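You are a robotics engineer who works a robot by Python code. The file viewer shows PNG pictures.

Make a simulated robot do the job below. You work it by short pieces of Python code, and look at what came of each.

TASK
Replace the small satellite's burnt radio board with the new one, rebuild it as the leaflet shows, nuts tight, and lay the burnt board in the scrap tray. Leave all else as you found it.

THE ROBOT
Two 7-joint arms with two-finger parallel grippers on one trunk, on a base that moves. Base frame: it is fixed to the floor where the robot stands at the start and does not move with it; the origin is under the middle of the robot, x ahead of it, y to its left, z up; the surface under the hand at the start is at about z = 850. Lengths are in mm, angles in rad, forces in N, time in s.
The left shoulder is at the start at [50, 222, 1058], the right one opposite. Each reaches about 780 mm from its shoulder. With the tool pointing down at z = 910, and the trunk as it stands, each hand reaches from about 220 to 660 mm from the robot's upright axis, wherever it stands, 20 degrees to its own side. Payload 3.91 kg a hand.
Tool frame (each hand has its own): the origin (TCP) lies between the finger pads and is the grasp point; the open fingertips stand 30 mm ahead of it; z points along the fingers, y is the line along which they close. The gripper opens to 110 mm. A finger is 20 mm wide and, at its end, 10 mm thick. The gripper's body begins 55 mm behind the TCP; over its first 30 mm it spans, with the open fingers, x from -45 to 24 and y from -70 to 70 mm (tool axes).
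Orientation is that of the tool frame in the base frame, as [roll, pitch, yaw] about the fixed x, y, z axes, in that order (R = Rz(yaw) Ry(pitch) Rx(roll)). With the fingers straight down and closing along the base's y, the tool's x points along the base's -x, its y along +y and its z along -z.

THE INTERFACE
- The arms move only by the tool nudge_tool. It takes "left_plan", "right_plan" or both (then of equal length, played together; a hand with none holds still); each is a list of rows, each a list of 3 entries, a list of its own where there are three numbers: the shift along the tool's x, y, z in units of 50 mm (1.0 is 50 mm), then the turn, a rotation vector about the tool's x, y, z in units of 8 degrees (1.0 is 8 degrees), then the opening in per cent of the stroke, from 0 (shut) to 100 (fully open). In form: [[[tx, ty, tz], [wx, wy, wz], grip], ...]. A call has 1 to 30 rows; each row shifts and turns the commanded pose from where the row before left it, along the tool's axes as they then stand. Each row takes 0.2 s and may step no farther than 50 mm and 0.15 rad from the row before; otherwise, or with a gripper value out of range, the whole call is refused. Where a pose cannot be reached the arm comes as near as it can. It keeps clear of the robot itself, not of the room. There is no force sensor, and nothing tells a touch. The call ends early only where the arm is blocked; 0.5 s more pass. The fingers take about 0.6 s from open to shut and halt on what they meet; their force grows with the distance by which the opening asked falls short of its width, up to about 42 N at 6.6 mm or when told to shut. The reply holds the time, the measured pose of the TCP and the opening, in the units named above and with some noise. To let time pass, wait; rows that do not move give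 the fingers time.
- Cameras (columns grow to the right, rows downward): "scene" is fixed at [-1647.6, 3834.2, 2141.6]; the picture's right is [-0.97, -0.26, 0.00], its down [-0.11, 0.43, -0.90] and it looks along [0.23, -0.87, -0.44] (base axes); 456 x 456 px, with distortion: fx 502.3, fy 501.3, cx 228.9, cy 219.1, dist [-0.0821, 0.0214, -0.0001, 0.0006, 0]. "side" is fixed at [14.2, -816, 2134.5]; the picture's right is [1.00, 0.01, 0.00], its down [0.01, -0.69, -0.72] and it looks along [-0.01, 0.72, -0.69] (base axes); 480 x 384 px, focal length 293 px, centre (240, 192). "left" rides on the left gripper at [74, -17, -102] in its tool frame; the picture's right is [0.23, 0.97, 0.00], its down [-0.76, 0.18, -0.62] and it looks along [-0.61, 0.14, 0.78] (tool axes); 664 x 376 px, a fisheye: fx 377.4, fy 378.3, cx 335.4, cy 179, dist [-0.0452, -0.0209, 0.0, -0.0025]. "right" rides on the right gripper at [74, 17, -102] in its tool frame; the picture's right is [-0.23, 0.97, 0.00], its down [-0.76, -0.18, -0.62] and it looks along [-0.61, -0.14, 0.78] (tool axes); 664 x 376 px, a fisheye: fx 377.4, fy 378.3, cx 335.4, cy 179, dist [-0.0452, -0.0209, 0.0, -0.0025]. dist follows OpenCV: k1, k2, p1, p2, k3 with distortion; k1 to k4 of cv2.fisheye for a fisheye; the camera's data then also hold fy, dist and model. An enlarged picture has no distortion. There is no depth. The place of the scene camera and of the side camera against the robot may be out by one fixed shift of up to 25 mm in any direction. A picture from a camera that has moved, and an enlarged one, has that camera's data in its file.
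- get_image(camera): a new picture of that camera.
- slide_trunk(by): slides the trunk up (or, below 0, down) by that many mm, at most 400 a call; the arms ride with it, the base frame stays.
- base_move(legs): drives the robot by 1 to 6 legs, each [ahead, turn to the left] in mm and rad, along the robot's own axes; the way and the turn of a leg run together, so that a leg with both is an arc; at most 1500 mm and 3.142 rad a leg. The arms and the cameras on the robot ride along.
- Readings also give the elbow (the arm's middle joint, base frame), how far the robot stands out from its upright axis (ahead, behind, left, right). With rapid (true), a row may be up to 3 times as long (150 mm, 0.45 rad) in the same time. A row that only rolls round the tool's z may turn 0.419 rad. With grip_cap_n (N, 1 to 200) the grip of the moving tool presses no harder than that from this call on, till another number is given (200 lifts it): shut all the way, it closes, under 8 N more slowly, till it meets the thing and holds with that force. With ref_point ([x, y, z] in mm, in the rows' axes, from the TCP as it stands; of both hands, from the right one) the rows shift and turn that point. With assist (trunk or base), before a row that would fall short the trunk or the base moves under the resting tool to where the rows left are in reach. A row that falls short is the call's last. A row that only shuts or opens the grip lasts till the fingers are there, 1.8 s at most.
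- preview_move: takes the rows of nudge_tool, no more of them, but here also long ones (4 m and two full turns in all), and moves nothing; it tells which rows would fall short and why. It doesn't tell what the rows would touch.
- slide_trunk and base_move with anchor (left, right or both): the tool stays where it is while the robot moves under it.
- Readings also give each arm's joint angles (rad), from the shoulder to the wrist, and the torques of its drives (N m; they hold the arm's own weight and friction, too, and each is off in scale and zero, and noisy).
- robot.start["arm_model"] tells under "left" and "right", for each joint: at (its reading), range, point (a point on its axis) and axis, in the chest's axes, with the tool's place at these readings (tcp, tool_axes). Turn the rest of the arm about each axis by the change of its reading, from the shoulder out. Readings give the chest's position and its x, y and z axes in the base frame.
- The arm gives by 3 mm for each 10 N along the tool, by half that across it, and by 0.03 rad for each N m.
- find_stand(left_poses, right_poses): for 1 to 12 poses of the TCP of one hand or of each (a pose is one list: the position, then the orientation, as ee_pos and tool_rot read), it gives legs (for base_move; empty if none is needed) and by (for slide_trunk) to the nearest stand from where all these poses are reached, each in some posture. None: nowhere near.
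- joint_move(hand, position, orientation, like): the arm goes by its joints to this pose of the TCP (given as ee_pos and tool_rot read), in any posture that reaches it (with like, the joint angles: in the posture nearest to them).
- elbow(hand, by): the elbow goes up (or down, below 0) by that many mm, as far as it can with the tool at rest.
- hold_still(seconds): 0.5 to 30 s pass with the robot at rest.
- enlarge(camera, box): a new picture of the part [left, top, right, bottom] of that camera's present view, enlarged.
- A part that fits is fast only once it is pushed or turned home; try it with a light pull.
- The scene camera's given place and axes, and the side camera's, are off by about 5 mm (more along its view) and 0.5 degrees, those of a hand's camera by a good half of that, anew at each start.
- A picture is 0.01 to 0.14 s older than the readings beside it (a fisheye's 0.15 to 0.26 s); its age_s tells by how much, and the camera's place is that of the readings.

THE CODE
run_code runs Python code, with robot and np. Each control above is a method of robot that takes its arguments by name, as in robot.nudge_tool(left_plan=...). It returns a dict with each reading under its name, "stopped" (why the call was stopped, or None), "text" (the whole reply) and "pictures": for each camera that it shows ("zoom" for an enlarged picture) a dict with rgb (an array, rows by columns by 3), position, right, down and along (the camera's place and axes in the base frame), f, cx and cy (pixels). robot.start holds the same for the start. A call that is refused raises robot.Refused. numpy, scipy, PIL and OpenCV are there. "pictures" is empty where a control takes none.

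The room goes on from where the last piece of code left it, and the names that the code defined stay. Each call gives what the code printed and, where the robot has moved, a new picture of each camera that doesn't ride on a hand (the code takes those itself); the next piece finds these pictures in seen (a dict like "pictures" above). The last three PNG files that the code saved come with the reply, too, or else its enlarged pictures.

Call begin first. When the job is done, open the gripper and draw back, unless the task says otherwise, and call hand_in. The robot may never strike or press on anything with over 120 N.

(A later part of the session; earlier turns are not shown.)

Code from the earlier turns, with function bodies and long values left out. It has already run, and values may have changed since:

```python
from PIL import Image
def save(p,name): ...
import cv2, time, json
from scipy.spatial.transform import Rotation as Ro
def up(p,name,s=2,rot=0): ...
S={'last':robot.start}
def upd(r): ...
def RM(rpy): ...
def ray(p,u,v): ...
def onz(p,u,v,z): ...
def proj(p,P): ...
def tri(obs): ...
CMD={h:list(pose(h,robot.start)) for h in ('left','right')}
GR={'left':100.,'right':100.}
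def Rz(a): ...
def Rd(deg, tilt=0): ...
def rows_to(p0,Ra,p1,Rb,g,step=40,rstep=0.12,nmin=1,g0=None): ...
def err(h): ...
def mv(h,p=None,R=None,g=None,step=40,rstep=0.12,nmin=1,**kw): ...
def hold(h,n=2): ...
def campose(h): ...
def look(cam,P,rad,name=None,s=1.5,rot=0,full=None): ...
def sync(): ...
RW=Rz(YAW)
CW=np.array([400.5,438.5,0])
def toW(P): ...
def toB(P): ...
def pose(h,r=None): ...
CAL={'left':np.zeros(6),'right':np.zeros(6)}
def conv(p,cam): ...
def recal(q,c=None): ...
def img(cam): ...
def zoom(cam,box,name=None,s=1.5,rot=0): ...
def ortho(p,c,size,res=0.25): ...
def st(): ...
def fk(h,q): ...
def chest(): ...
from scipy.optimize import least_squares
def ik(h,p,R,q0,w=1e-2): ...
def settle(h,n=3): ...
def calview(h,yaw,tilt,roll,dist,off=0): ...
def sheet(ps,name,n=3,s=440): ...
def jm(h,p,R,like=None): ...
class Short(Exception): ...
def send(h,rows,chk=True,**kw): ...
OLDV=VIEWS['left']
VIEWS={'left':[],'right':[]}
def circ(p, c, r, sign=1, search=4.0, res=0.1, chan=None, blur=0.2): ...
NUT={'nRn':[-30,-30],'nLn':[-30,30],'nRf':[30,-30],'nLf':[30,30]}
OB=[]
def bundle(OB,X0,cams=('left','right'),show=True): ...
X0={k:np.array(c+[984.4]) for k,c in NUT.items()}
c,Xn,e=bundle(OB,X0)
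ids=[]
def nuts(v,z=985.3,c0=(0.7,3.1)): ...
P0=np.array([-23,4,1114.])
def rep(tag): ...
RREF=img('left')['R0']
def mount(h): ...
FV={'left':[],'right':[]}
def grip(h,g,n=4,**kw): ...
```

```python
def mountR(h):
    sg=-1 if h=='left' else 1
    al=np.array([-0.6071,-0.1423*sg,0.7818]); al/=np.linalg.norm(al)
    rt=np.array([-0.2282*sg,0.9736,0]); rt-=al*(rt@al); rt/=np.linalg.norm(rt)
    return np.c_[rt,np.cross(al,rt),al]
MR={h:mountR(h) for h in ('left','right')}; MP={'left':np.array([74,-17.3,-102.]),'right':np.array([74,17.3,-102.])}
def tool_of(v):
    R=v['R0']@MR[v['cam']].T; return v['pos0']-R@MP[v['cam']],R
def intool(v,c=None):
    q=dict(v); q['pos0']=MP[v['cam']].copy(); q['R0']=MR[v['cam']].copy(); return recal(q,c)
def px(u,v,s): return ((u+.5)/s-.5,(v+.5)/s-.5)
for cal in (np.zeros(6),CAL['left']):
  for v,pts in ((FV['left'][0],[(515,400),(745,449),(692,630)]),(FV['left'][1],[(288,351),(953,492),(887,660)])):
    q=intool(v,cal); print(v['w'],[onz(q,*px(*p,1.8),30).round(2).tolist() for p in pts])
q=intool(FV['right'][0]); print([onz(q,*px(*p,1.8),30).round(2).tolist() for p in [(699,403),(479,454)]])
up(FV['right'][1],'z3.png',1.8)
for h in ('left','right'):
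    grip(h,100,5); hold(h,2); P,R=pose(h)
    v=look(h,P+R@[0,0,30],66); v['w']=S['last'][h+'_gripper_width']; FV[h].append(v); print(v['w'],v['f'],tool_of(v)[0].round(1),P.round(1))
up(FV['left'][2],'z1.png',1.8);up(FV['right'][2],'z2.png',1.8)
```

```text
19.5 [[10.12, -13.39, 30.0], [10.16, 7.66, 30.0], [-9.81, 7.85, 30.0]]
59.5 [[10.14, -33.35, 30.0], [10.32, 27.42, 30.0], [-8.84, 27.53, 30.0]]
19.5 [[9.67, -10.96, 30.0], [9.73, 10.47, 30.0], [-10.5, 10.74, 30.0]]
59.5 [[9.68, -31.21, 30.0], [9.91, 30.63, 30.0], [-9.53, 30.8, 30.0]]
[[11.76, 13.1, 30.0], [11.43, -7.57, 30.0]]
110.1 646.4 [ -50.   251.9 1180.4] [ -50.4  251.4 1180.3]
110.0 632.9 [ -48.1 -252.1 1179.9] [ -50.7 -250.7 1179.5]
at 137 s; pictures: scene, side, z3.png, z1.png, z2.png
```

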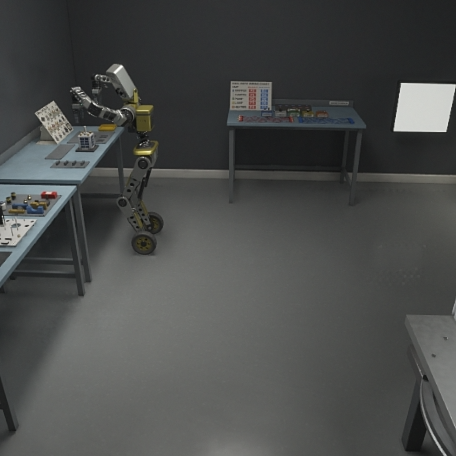

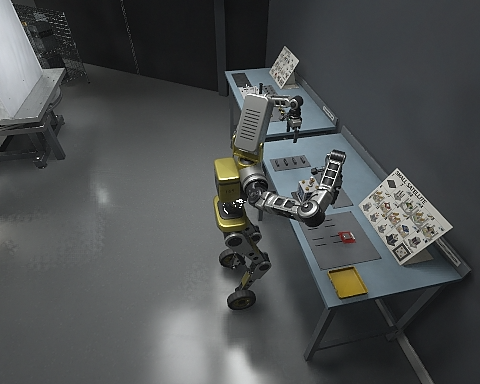

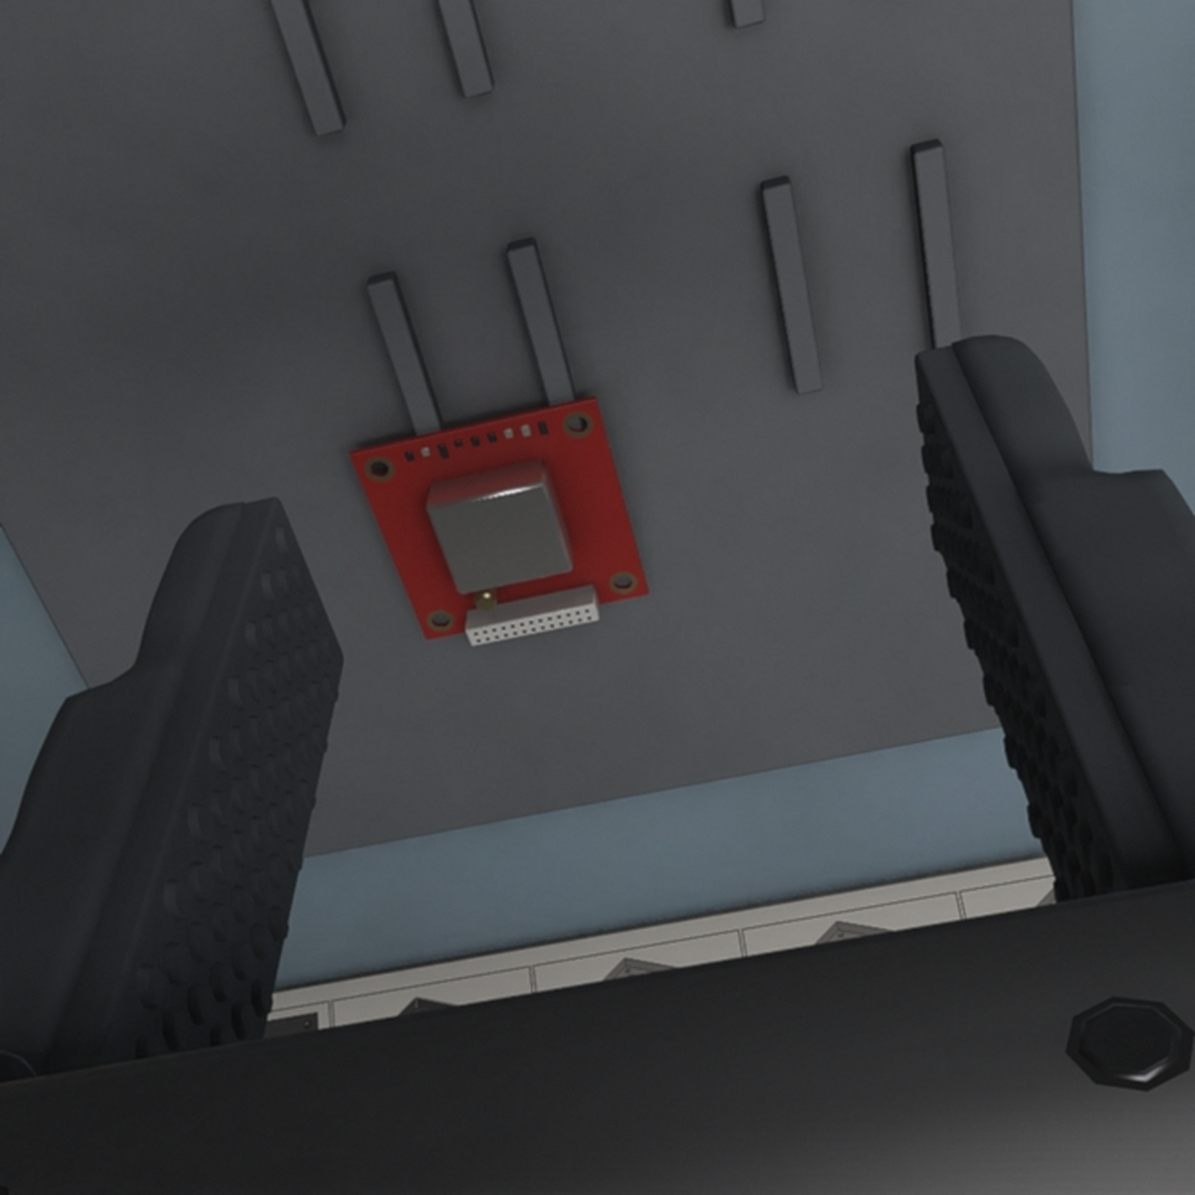

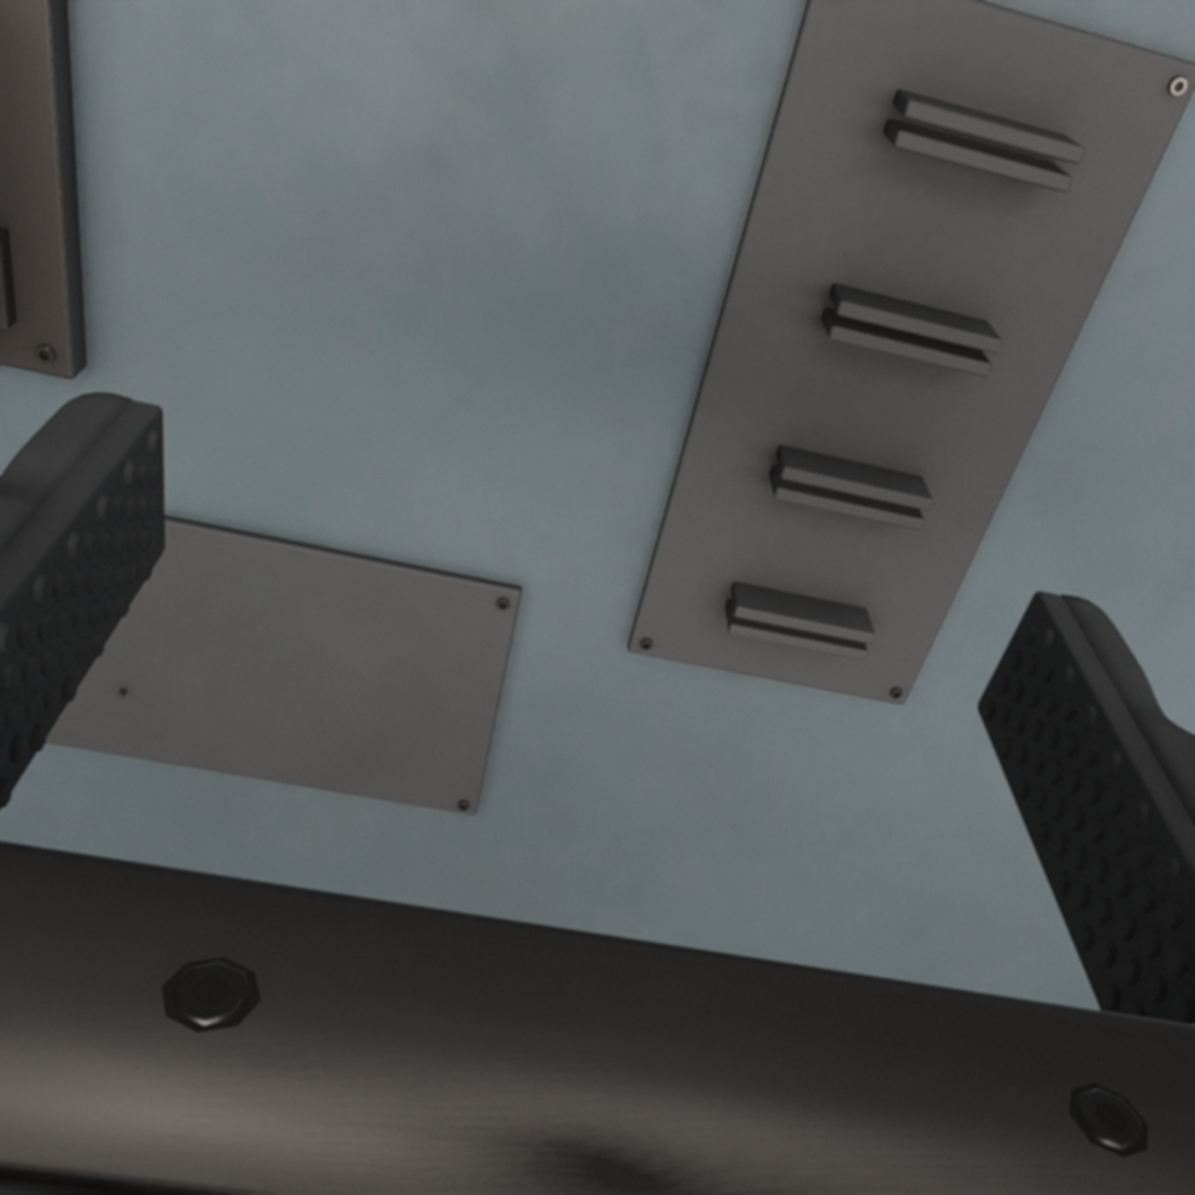

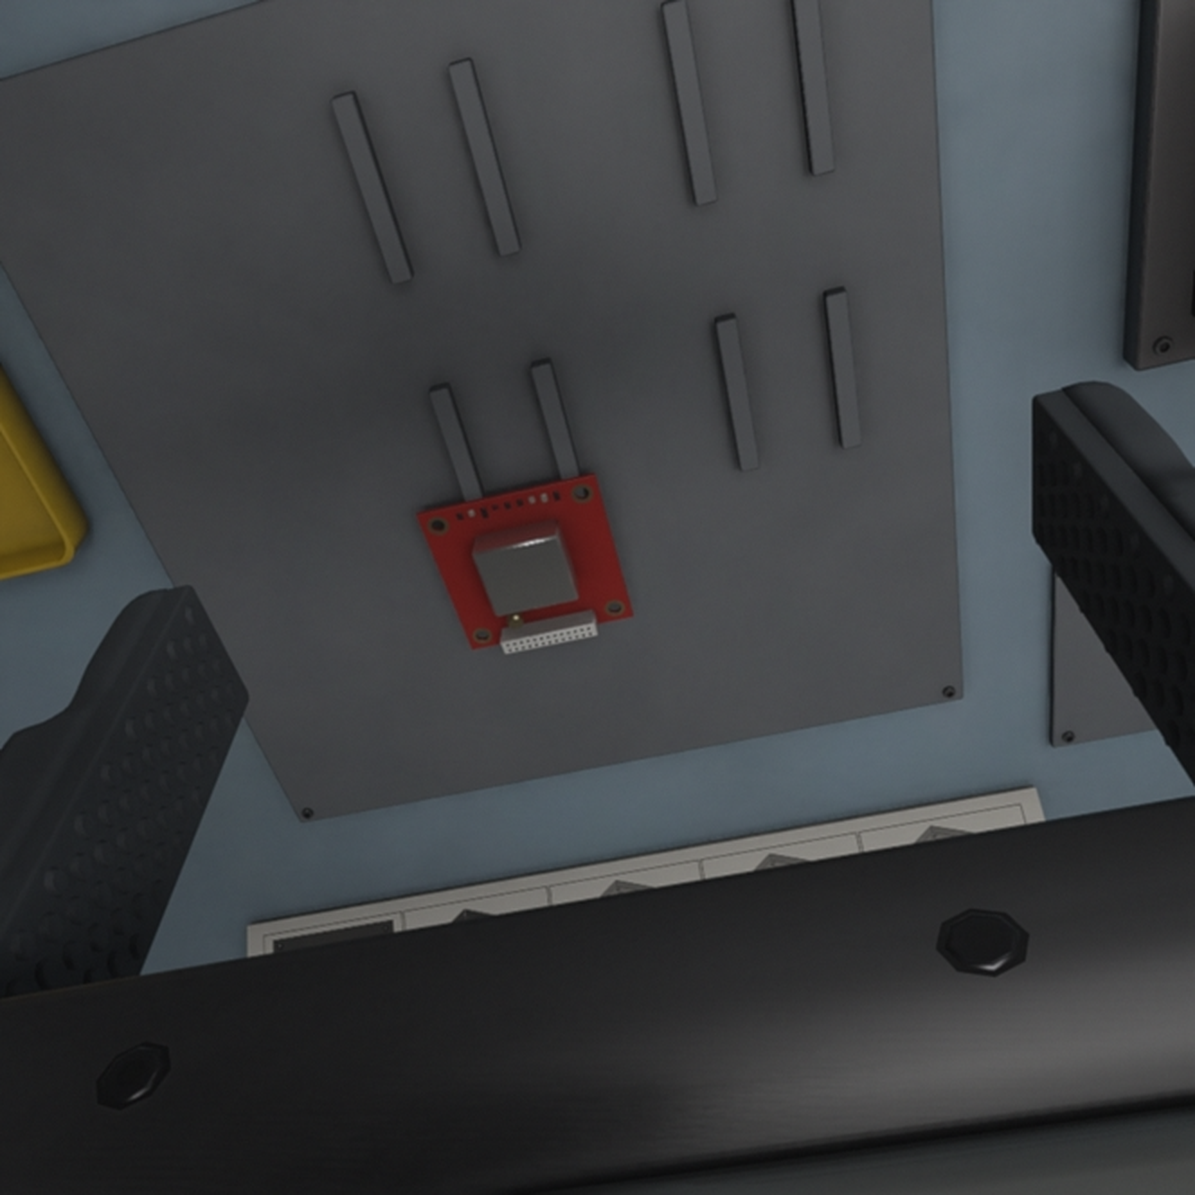

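```python
FO=[(FV['left'][0],[(1,-1,515,400),(1,1,745,449),(-1,1,692,630)]),(FV['left'][1],[(1,-1,288,351),(1,1,953,492),(-1,1,887,660)]),
(FV['left'][2],[(1,-1,161,406),(-1,-1,164,553),(1,1,1038,592),(-1,1,978,708)]),
(FV['right'][0],[(1,1,699,403),(1,-1,479,454)]),(FV['right'][1],[(1,-1,278,497),(-1,-1,343,658),(1,1,916,354)]),
(FV['right'][2],[(1,-1,190,586),(-1,-1,249,697),(1,1,1033,397),(-1,1,1033,535)])]
vs=[]
for v,k,uv in OB:
    if not any(v is w for w in vs): vs.append(v)
keys=list(NUT)
def f(x):
    cal={'left':x[:6],'right':x[6:12]}; a,dl,zt=x[12:15]; cx,cy,cz,th=x[15:19]; res=[]
    for i,v in enumerate(vs):
        d=x[19+6*i:25+6*i]; q=dict(v); Rr=Ro.from_rotvec(d[3:]).as_matrix(); q['pos0']=v['pos0']+d[:3]; q['R0']=Rr@v['R0']; q=recal(q,cal[v['cam']])
        o=[o for o in OB if o[0] is v]; P=np.array([Rz(th)@np.r_[NUT[k],0]+[cx,cy,cz] for _,k,_ in o])
        res.append(((proj(q,P)-np.array([u for _,_,u in o]))*260/q['f']/0.06).ravel()); res.append(d[:3]/0.45); res.append(d[3:]/0.0015)
    rf=[]
    for v,pts in FO:
        q=intool(v,cal[v['cam']])
        for sx,sy,u,w in pts: rf.append((proj(q,[sx*a,sy*(v['w']/2+dl),zt])[0]-px(u,w,1.8))*150/q['f']/0.2)
    return np.r_[np.concatenate(rf),np.concatenate(res),x[:12]/np.tile([2,2,2,.005,.005,.005],2),(a-9.8)/.4,(dl-.6)/.4,(zt-30)/.4]
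x0=np.r_[CAL['left'],np.zeros(6),9.8,.6,30,.7,3,985,0,np.zeros(6*len(vs))]
s=least_squares(f,x0,x_scale='jac'); sd=np.sqrt(np.diag(np.linalg.inv(s.jac.T@s.jac)))
print(s.cost*2,len(s.fun)-len(x0)); print(s.x[:19].round(4)); print(sd[:19].round(4)); print((s.fun[:38]*.2).round(2))
D=s.x[19:].reshape(-1,6); print(D[:,:3].std(0),np.degrees(D[:,3:].std(0)))
CAL['left']=s.x[:6].copy(); CAL['right']=s.x[6:12].copy(); SAT=s.x[15:19].copy()
```

```text
179.52414217056065 216
[  1.4547   1.0758  -0.0306   0.0019   0.0071   0.004   -2.3162   3.1253  -2.934    0.0018  -0.0005   0.007    9.746    0.932   30.319    0.8034   2.8018
 985.0232   0.0004]
[0.162  0.2514 0.3272 0.0007 0.0009 0.0009 0.2243 0.3004 0.3422 0.0012 0.0013 0.001  0.0551 0.0723 0.3428 0.1456 0.1254 0.382  0.001 ]
[ 0.01  0.01  0.17  0.03  0.09 -0.46  0.07  0.09  0.16  0.14 -0.02  0.26 -0.06  0.11 -0.19 -0.23  0.02  0.18 -0.07  0.24  0.01 -0.02 -0.24 -0.13 -0.05  0.01
  0.03  0.15 -0.12  0.05  0.12 -0.14  0.11  0.07 -0.26 -0.02 -0.29  0.12]
[0.42071465 0.50459485 0.52496999] [0.06051216 0.05869193 0.04563903]
at 137 s; pictures: none, as the robot has not moved
```

```python
sh=np.array([0.8,2.8,0]); CW=CW+RW@sh
for h in CMD: CMD[h][0]=CMD[h][0]-sh
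for v in vs: v['pos0']=v['pos0']-sh; recal(v)
def obs_pose(h,T,az,el,dist,ang=28):
    R=Rd(az,-(90-el-ang))
    d=Rz(np.radians(az))@np.array([np.cos(np.radians(el)),0,-np.sin(np.radians(el))])
    cam=np.array(T,float)-d*dist
    return cam-R@MP[h],R
p,R=obs_pose('right',[0,0,985],90,3,330); print(p,R[:,2])
q,e,el,m=ik('right',p,R,S['last']['right_joint angles']); print(q.round(2),e,el,m)
for az in (90,60,45,0):
  p,R=obs_pose('right',[0,0,985],az,3,330)
  print(az,p.round(0),robot.preview_move(right_plan=rows_to(*CMD['right'],p,R,100))['text'])
```

```text
[  17.3        -204.00386425 1013.16736217] [ 0.          0.8571673  -0.51503807]
[ 2.02  0.85 -2.57  1.57 -2.86 -0.97 -2.08] 6.353821213236195 [-177.36196273 -441.38472941 1231.74137197] 4.440892098500626e-16
90 [  17. -204. 1013.] right hand would fall short: row 8, 9, 10, 11, 12, 13, 14, 15, 16 (row 8: joint 7 at its end (1 is at the shoulder); short by 4.0 mm and 0.035 rad; another posture of the arm reaches the last pose; with assist the robot looks for a place from which the rows are in reach)
60 [ -87. -185. 1013.] right hand would fall short: row 10, 11, 12 (row 10: joint 4, 7 at its end (1 is at the shoulder); short by 11.0 mm and 0.087 rad; another posture of the arm reaches the last pose; with assist the robot looks for a place from which the rows are in reach)
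45 [-132. -156. 1013.] right hand would fall short: row 6, 7, 8, 9, 10, 11 (row 6: joint 4 at its end (1 is at the shoulder); short by 7.0 mm and 0.035 rad; the last pose is in reach with the trunk moved by -250.0 mm; with assist the robot looks for a place from which the rows are in reach)
0 [-204.  -17. 1013.] right hand would fall short: row 5, 6, 7, 8, 9 (row 5: joint 4 at its end (1 is at the shoulder); short by 38.0 mm and 0.122 rad; no clear posture reaches the last pose from here; it does with the base -100.0 mm ahead and 0.0 to the left; with assist the robot looks for a place from which the rows are in reach)
at 137 s; pictures: scene, side
```

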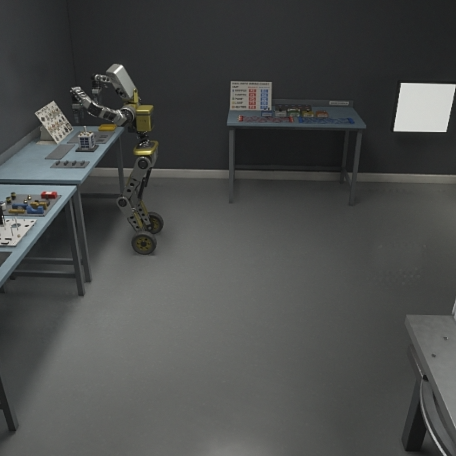

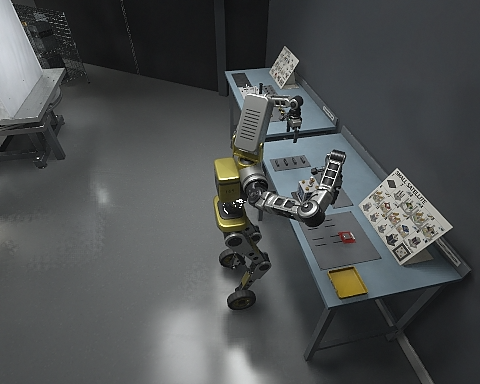

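```python
q,e,el,m=ik('right',[-50,-270,1180],Rd(0),[2.3,0.97,-1.76,1.86,2.1,-1.86,0.92]); print(q,e,m)
try:
    r=jm('right',[-50,-270,1180],Rd(0),q); st()
    p,R=obs_pose('right',[0,0,985],90,3,330)
    mv('right',p+[0,-20,80],R); mv('right',p,R); hold('right',3); st()
    B1=look('right',[0,0,960],95,'z1.png',1.6,180)
    B2=look('right',[0,0,995],52,'z2.png',1.6,180)
except (Short,robot.Refused) as e: print(e)
```

```text
[ 2.31871688  1.01209025 -1.77547633  1.8464274   2.07440084 -1.87747004  0.8719391 ] 0.0001003206165707754 0.1296599569242678
left [ -50.9  248.5 1180.3] rpy [0.09 0.06 0.03] w 110.1 q [2.42, 0.96, -1.9, 1.86, 2.13, -1.8, 0.89] el [-240.  451. 1292.]
right [ -49.9 -269.  1179.9] rpy [0.21 0.11 0.2 ] w 110.0 q [2.35, 1.01, -1.81, 1.85, 2.09, -1.86, 0.86] el [-242. -467. 1279.]
t 143.3 chest [-418.4   -2.5 1157.8] [-400.0, 83.0]
left [ -50.9  248.5 1180.3] rpy [0.09 0.06 0.03] w 110.1 q [2.41, 0.96, -1.9, 1.87, 2.13, -1.8, 0.89] el [-240.  453. 1295.]
right [  17.4 -204.2 1014. ] rpy [  0.02 -59.13  90.04] w 110.0 q [1.53, 1.19, -1.69, 1.72, 2.57, -1.04, -1.42] el [-240. -493. 1152.]
t 148.7 chest [-417.3   -2.5 1161.5] [-400.0, 83.0]
at 149 s; pictures: scene, side, z1.png, z2.png
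```

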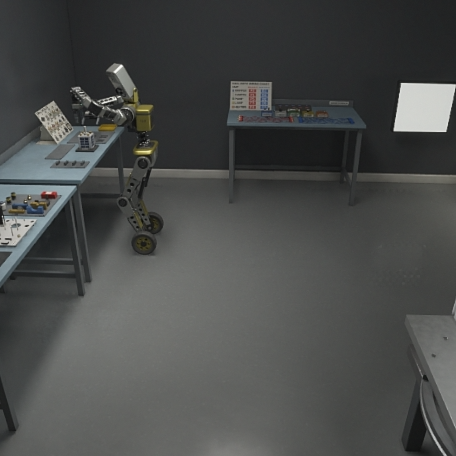

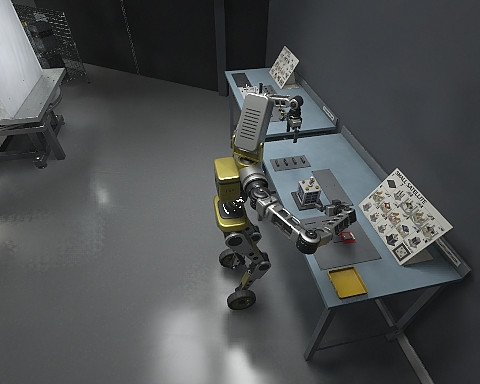

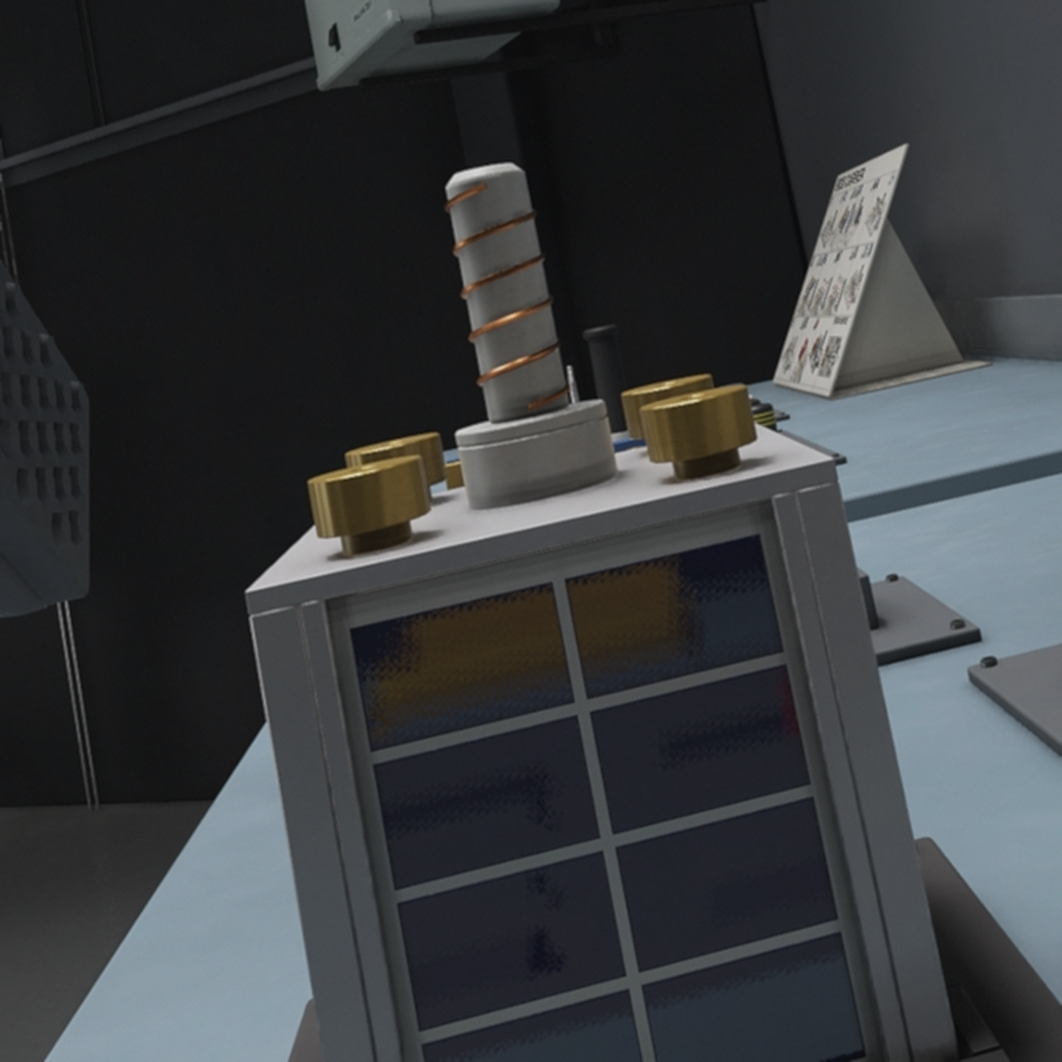

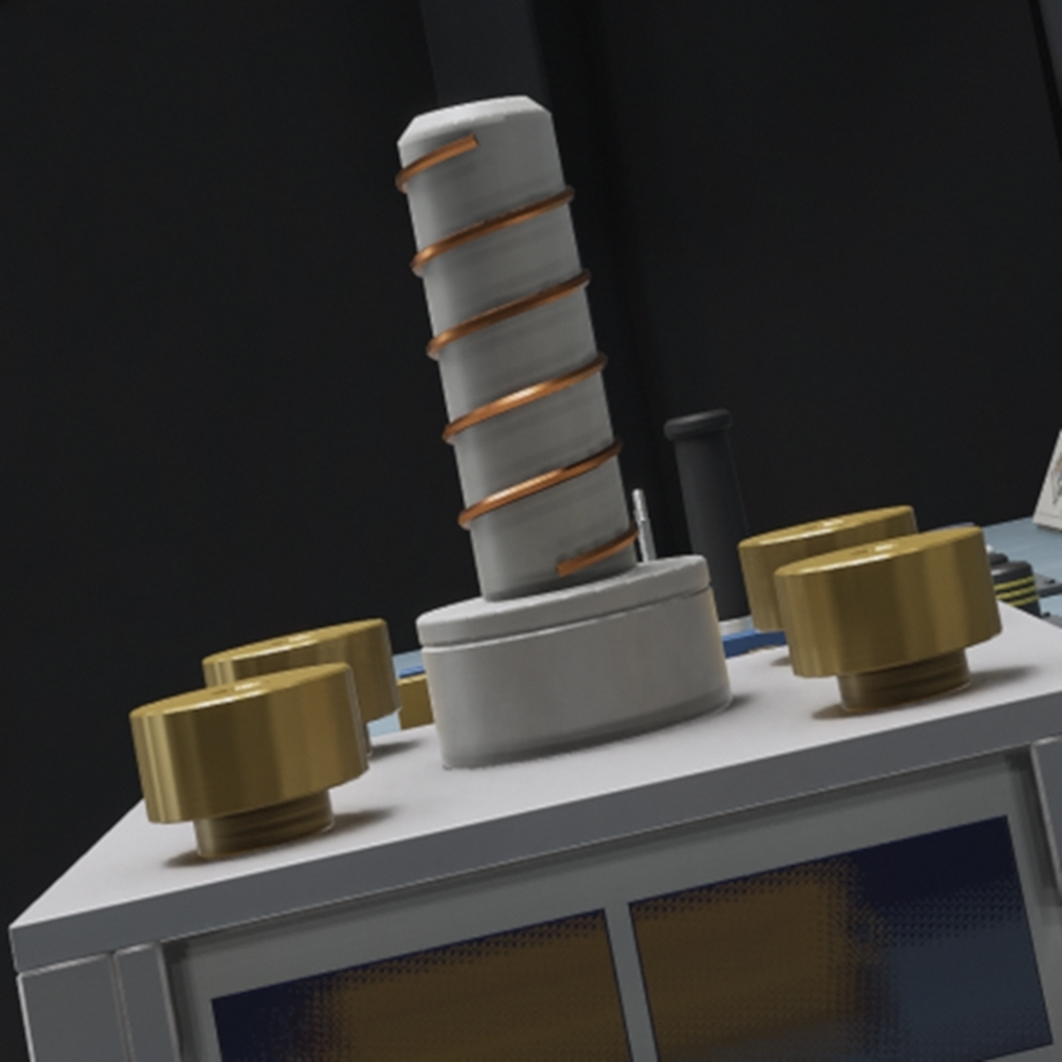

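```python
from PIL import ImageDraw
def plane(p,c,eu,ev,su,sv,res):
    W=int(round(su/res));H=int(round(sv/res)); uu,vv=np.meshgrid(np.arange(W),np.arange(H))
    P=np.array(c,float)+((uu.ravel()-W/2)*res)[:,None]*np.array(eu,float)+((H/2-vv.ravel())*res)[:,None]*np.array(ev,float)
    q=proj(p,P).reshape(H,W,2).astype(np.float32)
    return cv2.remap(np.asarray(p['rgb']).astype(np.uint8),q[...,0],q[...,1],cv2.INTER_CUBIC)
def gridim(p,c,eu,ev,su,sv,res,step=10,gain=1.3,lines=True):
    a=plane(p,c,eu,ev,su,sv,res); a=np.clip(255*(a/255.)**(1/gain),0,255).astype(np.uint8); im=Image.fromarray(a); d=ImageDraw.Draw(im,'RGBA'); H,W=a.shape[:2]
    eu=np.array(eu,float);ev=np.array(ev,float); iu=np.abs(eu).argmax(); iv=np.abs(ev).argmax()
    for t in np.arange(np.ceil((c[iu]-su/2)/step)*step,c[iu]+su/2,step):
        x=W/2+(t-c[iu])/eu[iu]/res; d.line([(x,0),(x,H if lines else 12)],fill=(0,255,0,70)); d.text((x+2,2),'%g'%t,fill=(255,255,0,255))
    for t in np.arange(np.ceil((c[iv]-sv/2)/step)*step,c[iv]+sv/2,step):
        y=H/2-(t-c[iv])/ev[iv]/res; d.line([(0,y),(W if lines else 12,y)],fill=(0,255,0,70)); d.text((2,y+1),'%g'%t,fill=(255,255,0,255))
    return np.array(im)
def sidev(p,c,su,sv,res=0.1,**k): return gridim(p,c,[1,0,0],[0,0,1],su,sv,res,**k)
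def topv(p,c,sx,sy,res=0.15,**k): return gridim(p,c,[0,-1,0],[1,0,0],sy,sx,res,**k)
def out(a,name='o.png'): Image.fromarray(np.asarray(a).astype(np.uint8)).save(name)
out(np.vstack([sidev(B2,[0,0,1003],100,74),sidev(B2,[0,-30,977],100,25,step=5),sidev(B2,[0,-50,966],100,16,step=5)]))
```

```text
at 149 s; pictures: o.png
```

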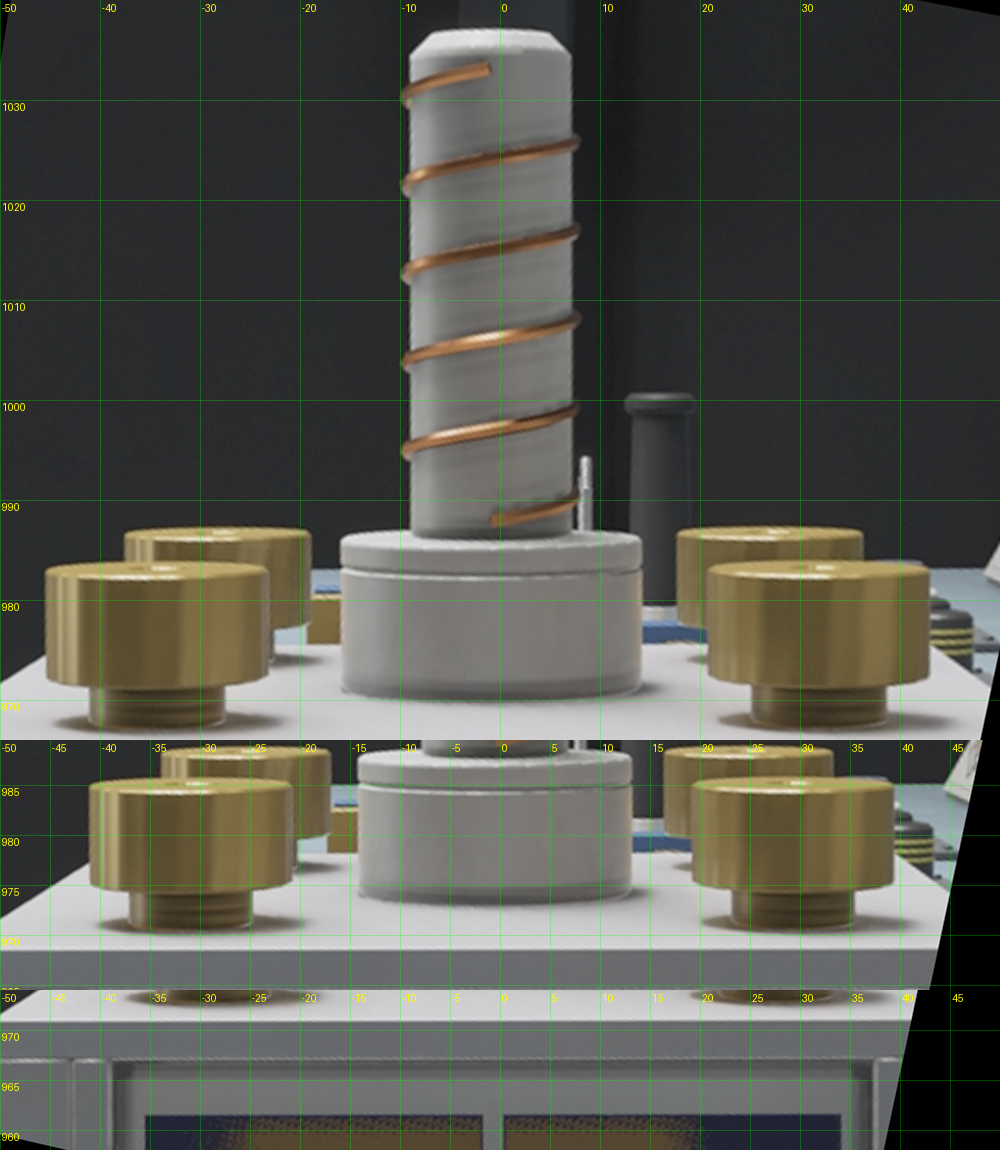

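```python
OBS_R=(CMD['right'][0].copy(),CMD['right'][1].copy())
mv('right',CMD['right'][0]+[0,-40,80])
p,R=obs_pose('right',[370,-300,960],0,25,400)
print(p)
mv('right',p,R); hold('right',3); st()
f=img('right'); up(f,'r.png',1.5,180)
```

```text
[ 127.96104529 -317.3        1092.12079438]
left [ -50.9  248.5 1180.3] rpy [0.09 0.06 0.03] w 110.1 q [2.42, 0.96, -1.89, 1.86, 2.13, -1.81, 0.89] el [-239.  451. 1293.]
right [ 129.1 -316.6 1092.3] rpy [ -0.21 -37.36  -0.08] w 110.0 q [2.04, 1.08, -1.89, 1.77, 1.38, -1.12, 0.75] el [-225. -478. 1222.]
t 153.8 chest [-417.1   -3.  1156.3] [-400.0, 83.0]
at 154 s; pictures: scene, side, r.png
```

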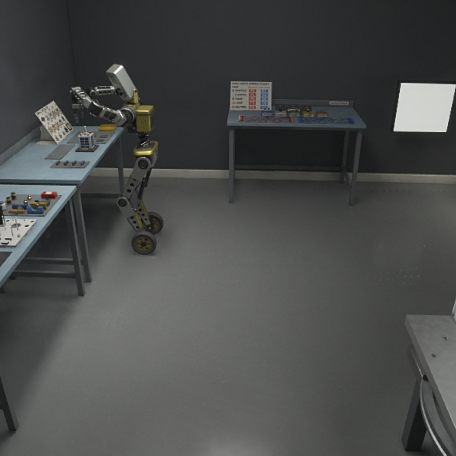

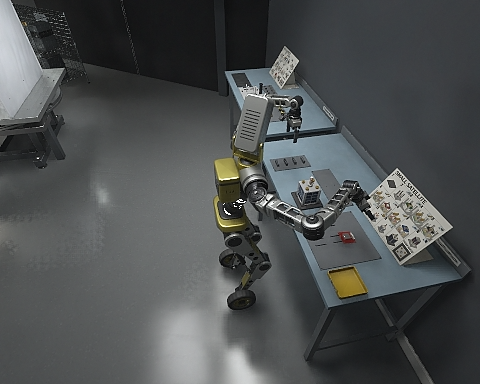

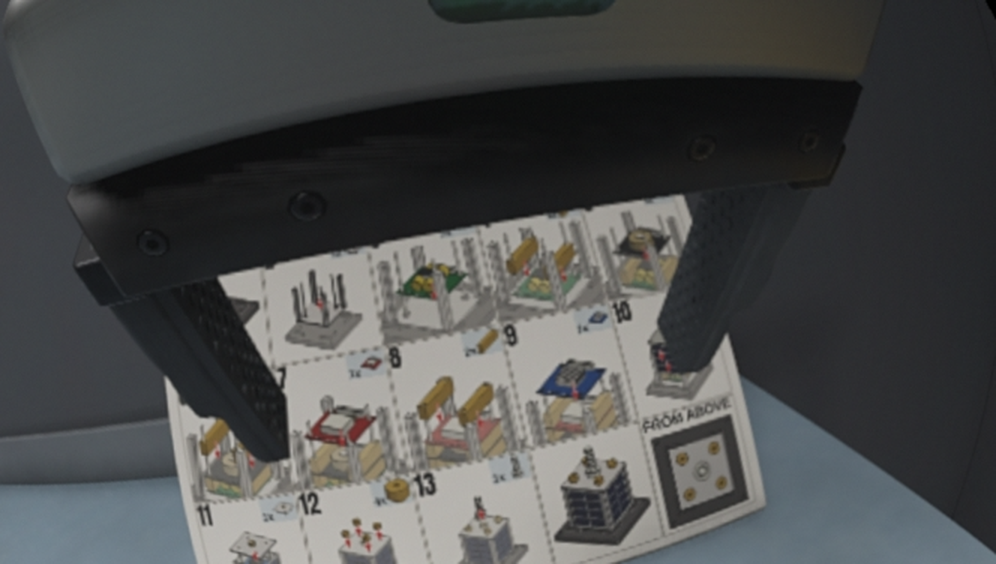

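```python
def zb(x0,y0,x1,y1): # box in the turned 1.5x picture
    return [664-x1/1.5,376-y1/1.5,664-x0/1.5,376-y0/1.5]
a=zoom('right',zb(280,350,520,490),'z1.png',1.5,180)
mv('right',CMD['right'][0]+[-10,90,-50]); hold('right',3)
a=look('right',[335,-200,900],95,'z2.png',1.7,180)
mv('right',CMD['right'][0]+[0,-200,50]); hold('right',3)
a=look('right',[385,-430,980],90,'z3.png',1.5,180)
```

```text
at 158 s; pictures: scene, side, z1.png, z2.png, z3.png
```

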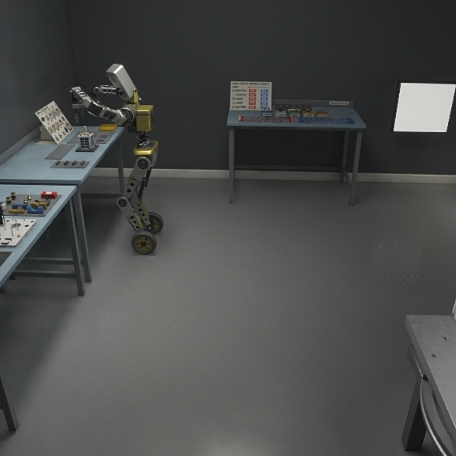

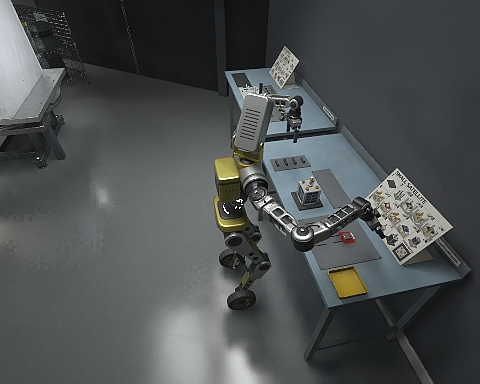

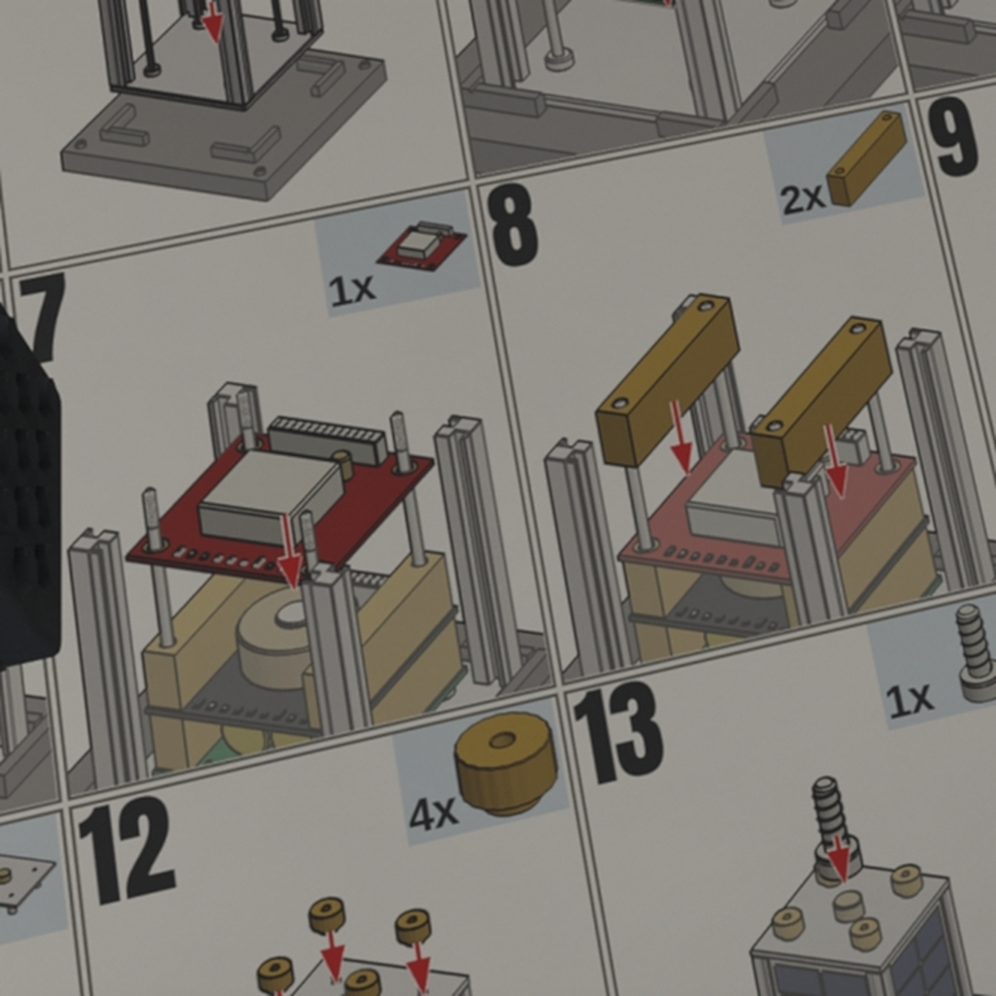

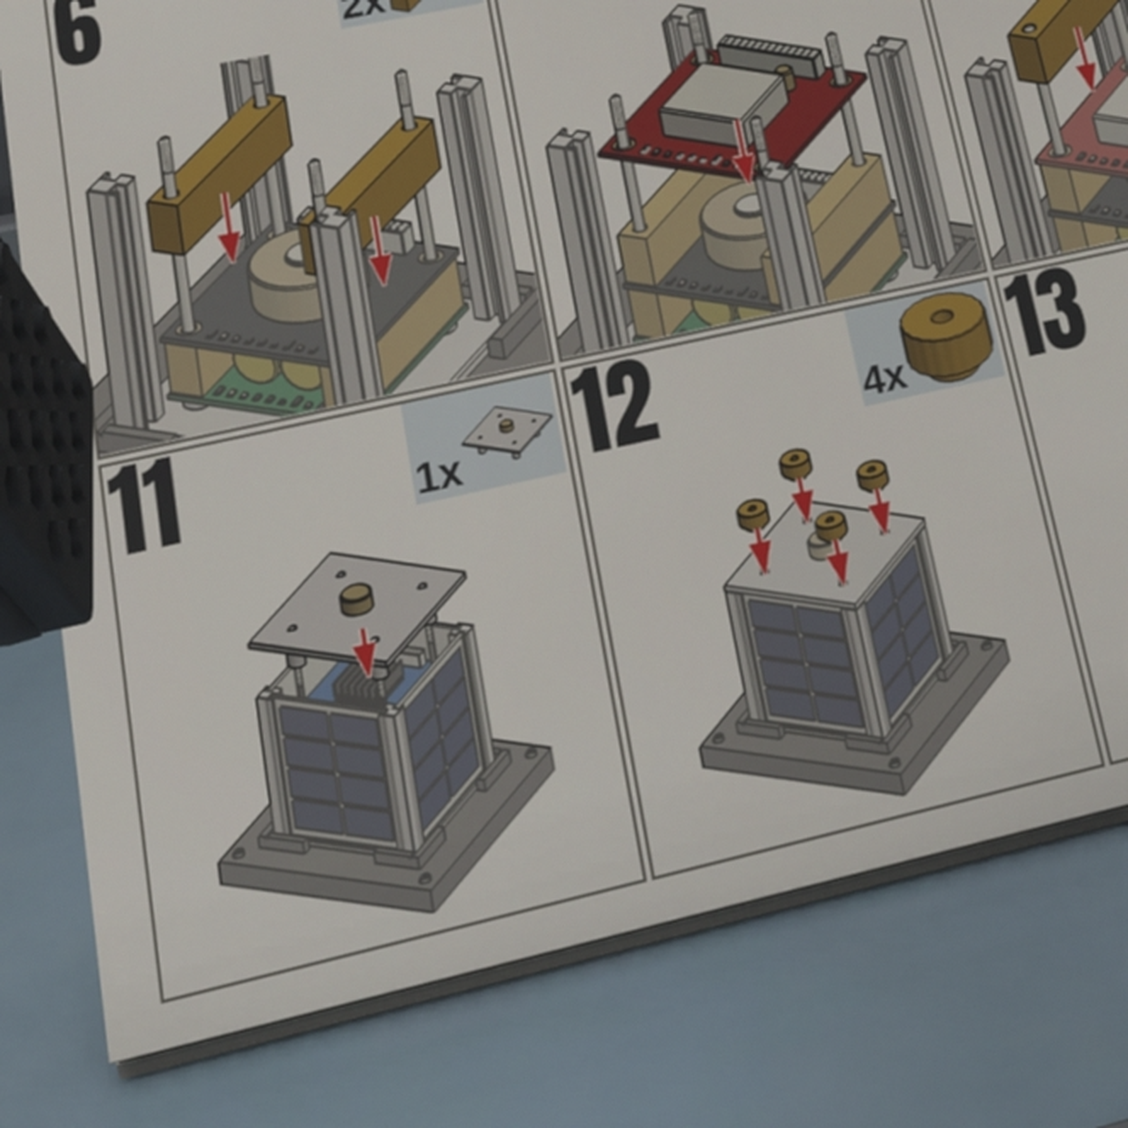

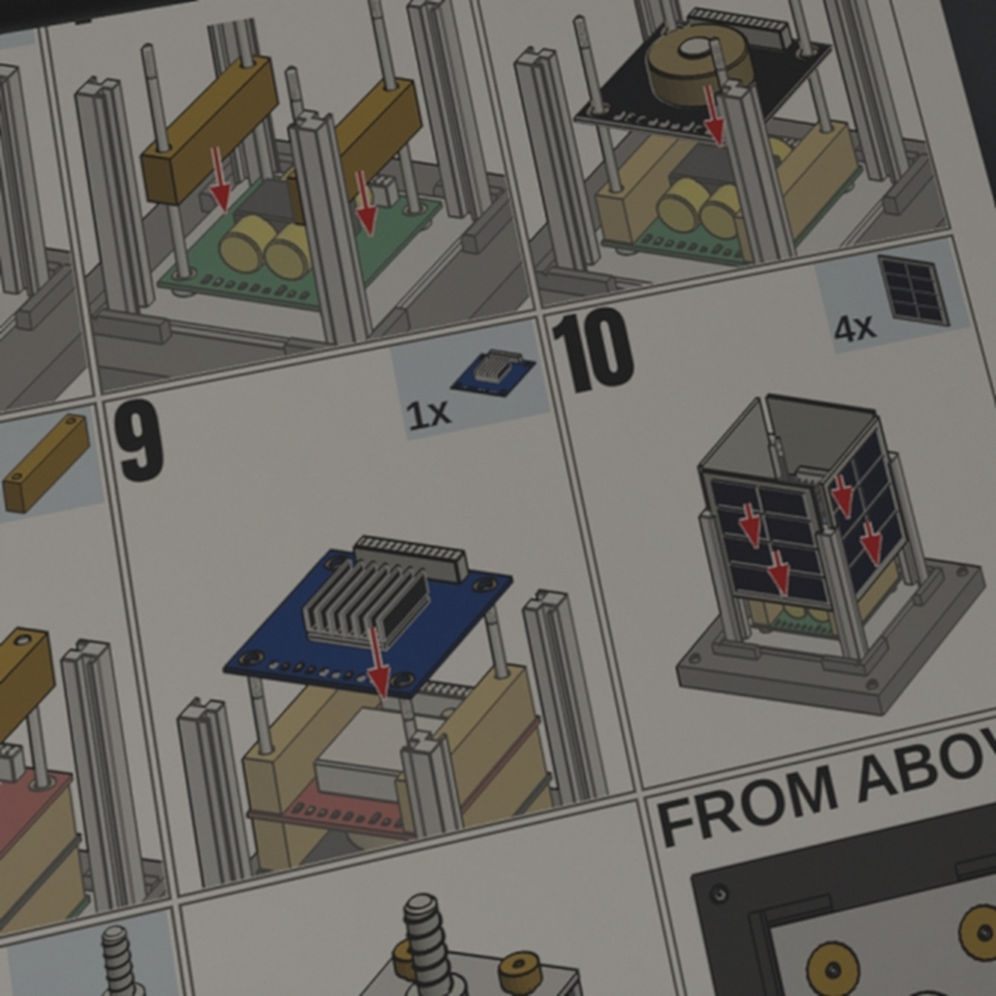

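```python
mv('right',OBS_R[0]+[0,-40,80],OBS_R[1]); mv('right',*OBS_R); hold('right',2)
def cpose(h): return tool_of(img(h))
BIAS={h:[np.zeros(3),np.zeros(3)] for h in CMD}
def goto(h,p,R,tol=0.25,rtol=0.15,n=5,step=40,verbose=False,mask=(1,1,1),first=True,**kw):
    p=np.array(p,float)
    if first: mv(h,p+BIAS[h][0],Ro.from_rotvec(BIAS[h][1]).as_matrix()@R,step=step,**kw); hold(h,2)
    for i in range(n+1):
        P,Q=cpose(h); e=(p-P)*np.array(mask); er=Ro.from_matrix(R@Q.T).as_rotvec()
        if verbose: print('  goto',e.round(2),np.degrees(er).round(2))
        if np.abs(e).max()>6: raise Short('far off %s'%e)
        if (np.abs(e).max()<tol and np.degrees(np.abs(er).max())<rtol) or i==n: break
        e2=np.where(np.abs(e)>tol*.5,e,0)*0.8; er2=np.where(np.degrees(np.abs(er))>rtol*.6,er,0)*0.8
        mv(h,CMD[h][0]+e2,Ro.from_rotvec(er2).as_matrix()@CMD[h][1],nmin=1); hold(h,1)
    return e.round(2),np.degrees(er).round(2)
grip('left',40/1.1,1)
mv('left',[0,0,1110],Rd(0))
print(goto('left',[0,0,1080],Rd(0),verbose=True)); print(CMD['left'][0]); st()
v=look('left',[0,0,1010],60,'z1.png',1.3,180)
print(circ(v,[0,0,1037],6,-1,3)); print(nuts(v,985,(0,0)))
```

```text
goto [-2.99 -1.15  0.28] [ 0.06  0.03 -0.01]
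  goto [ 0.51 -0.98  0.41] [-0.05  0.14 -0.05]
  goto [ 0.54 -1.    0.53] [-0.06  0.12 -0.04]
  goto [-0.03  0.82 -0.52] [-0.03  0.09 -0.05]
  goto [-0.05  0.83 -0.53] [-0.03  0.09 -0.05]
  goto [-0.37 -0.48 -0.96] [-0.09 -0.05 -0.04]
(array([-0.37, -0.48, -0.96]), array([-0.09, -0.05, -0.04]))
[  -1.55699149   -1.18738288 1080.13412668]
left [  -1.3   -0.8 1080.3] rpy [0.09 0.06 0.03] w 40.1 q [2.1, 0.22, -1.88, 1.58, 2.1, -1.41, 1.24] el [-111.  265. 1309.]
right [  16.2 -203.6 1014.2] rpy [ -0.55 -59.01  90.56] w 110.0 q [1.6, 1.18, -1.77, 1.72, 2.6, -1.02, -1.45] el [-238. -496. 1162.]
t 170.1 chest [-418.3   -3.6 1162.3] [-404.0, 79.0]
(array([  -3.37067154,    0.94639315, 1037.        ]), np.float64(6.1794172179506495), np.float32(0.26251382), np.float64(0.21069009531428123))
[0.15 0.25]
at 170 s; pictures: scene, side, z1.png
```

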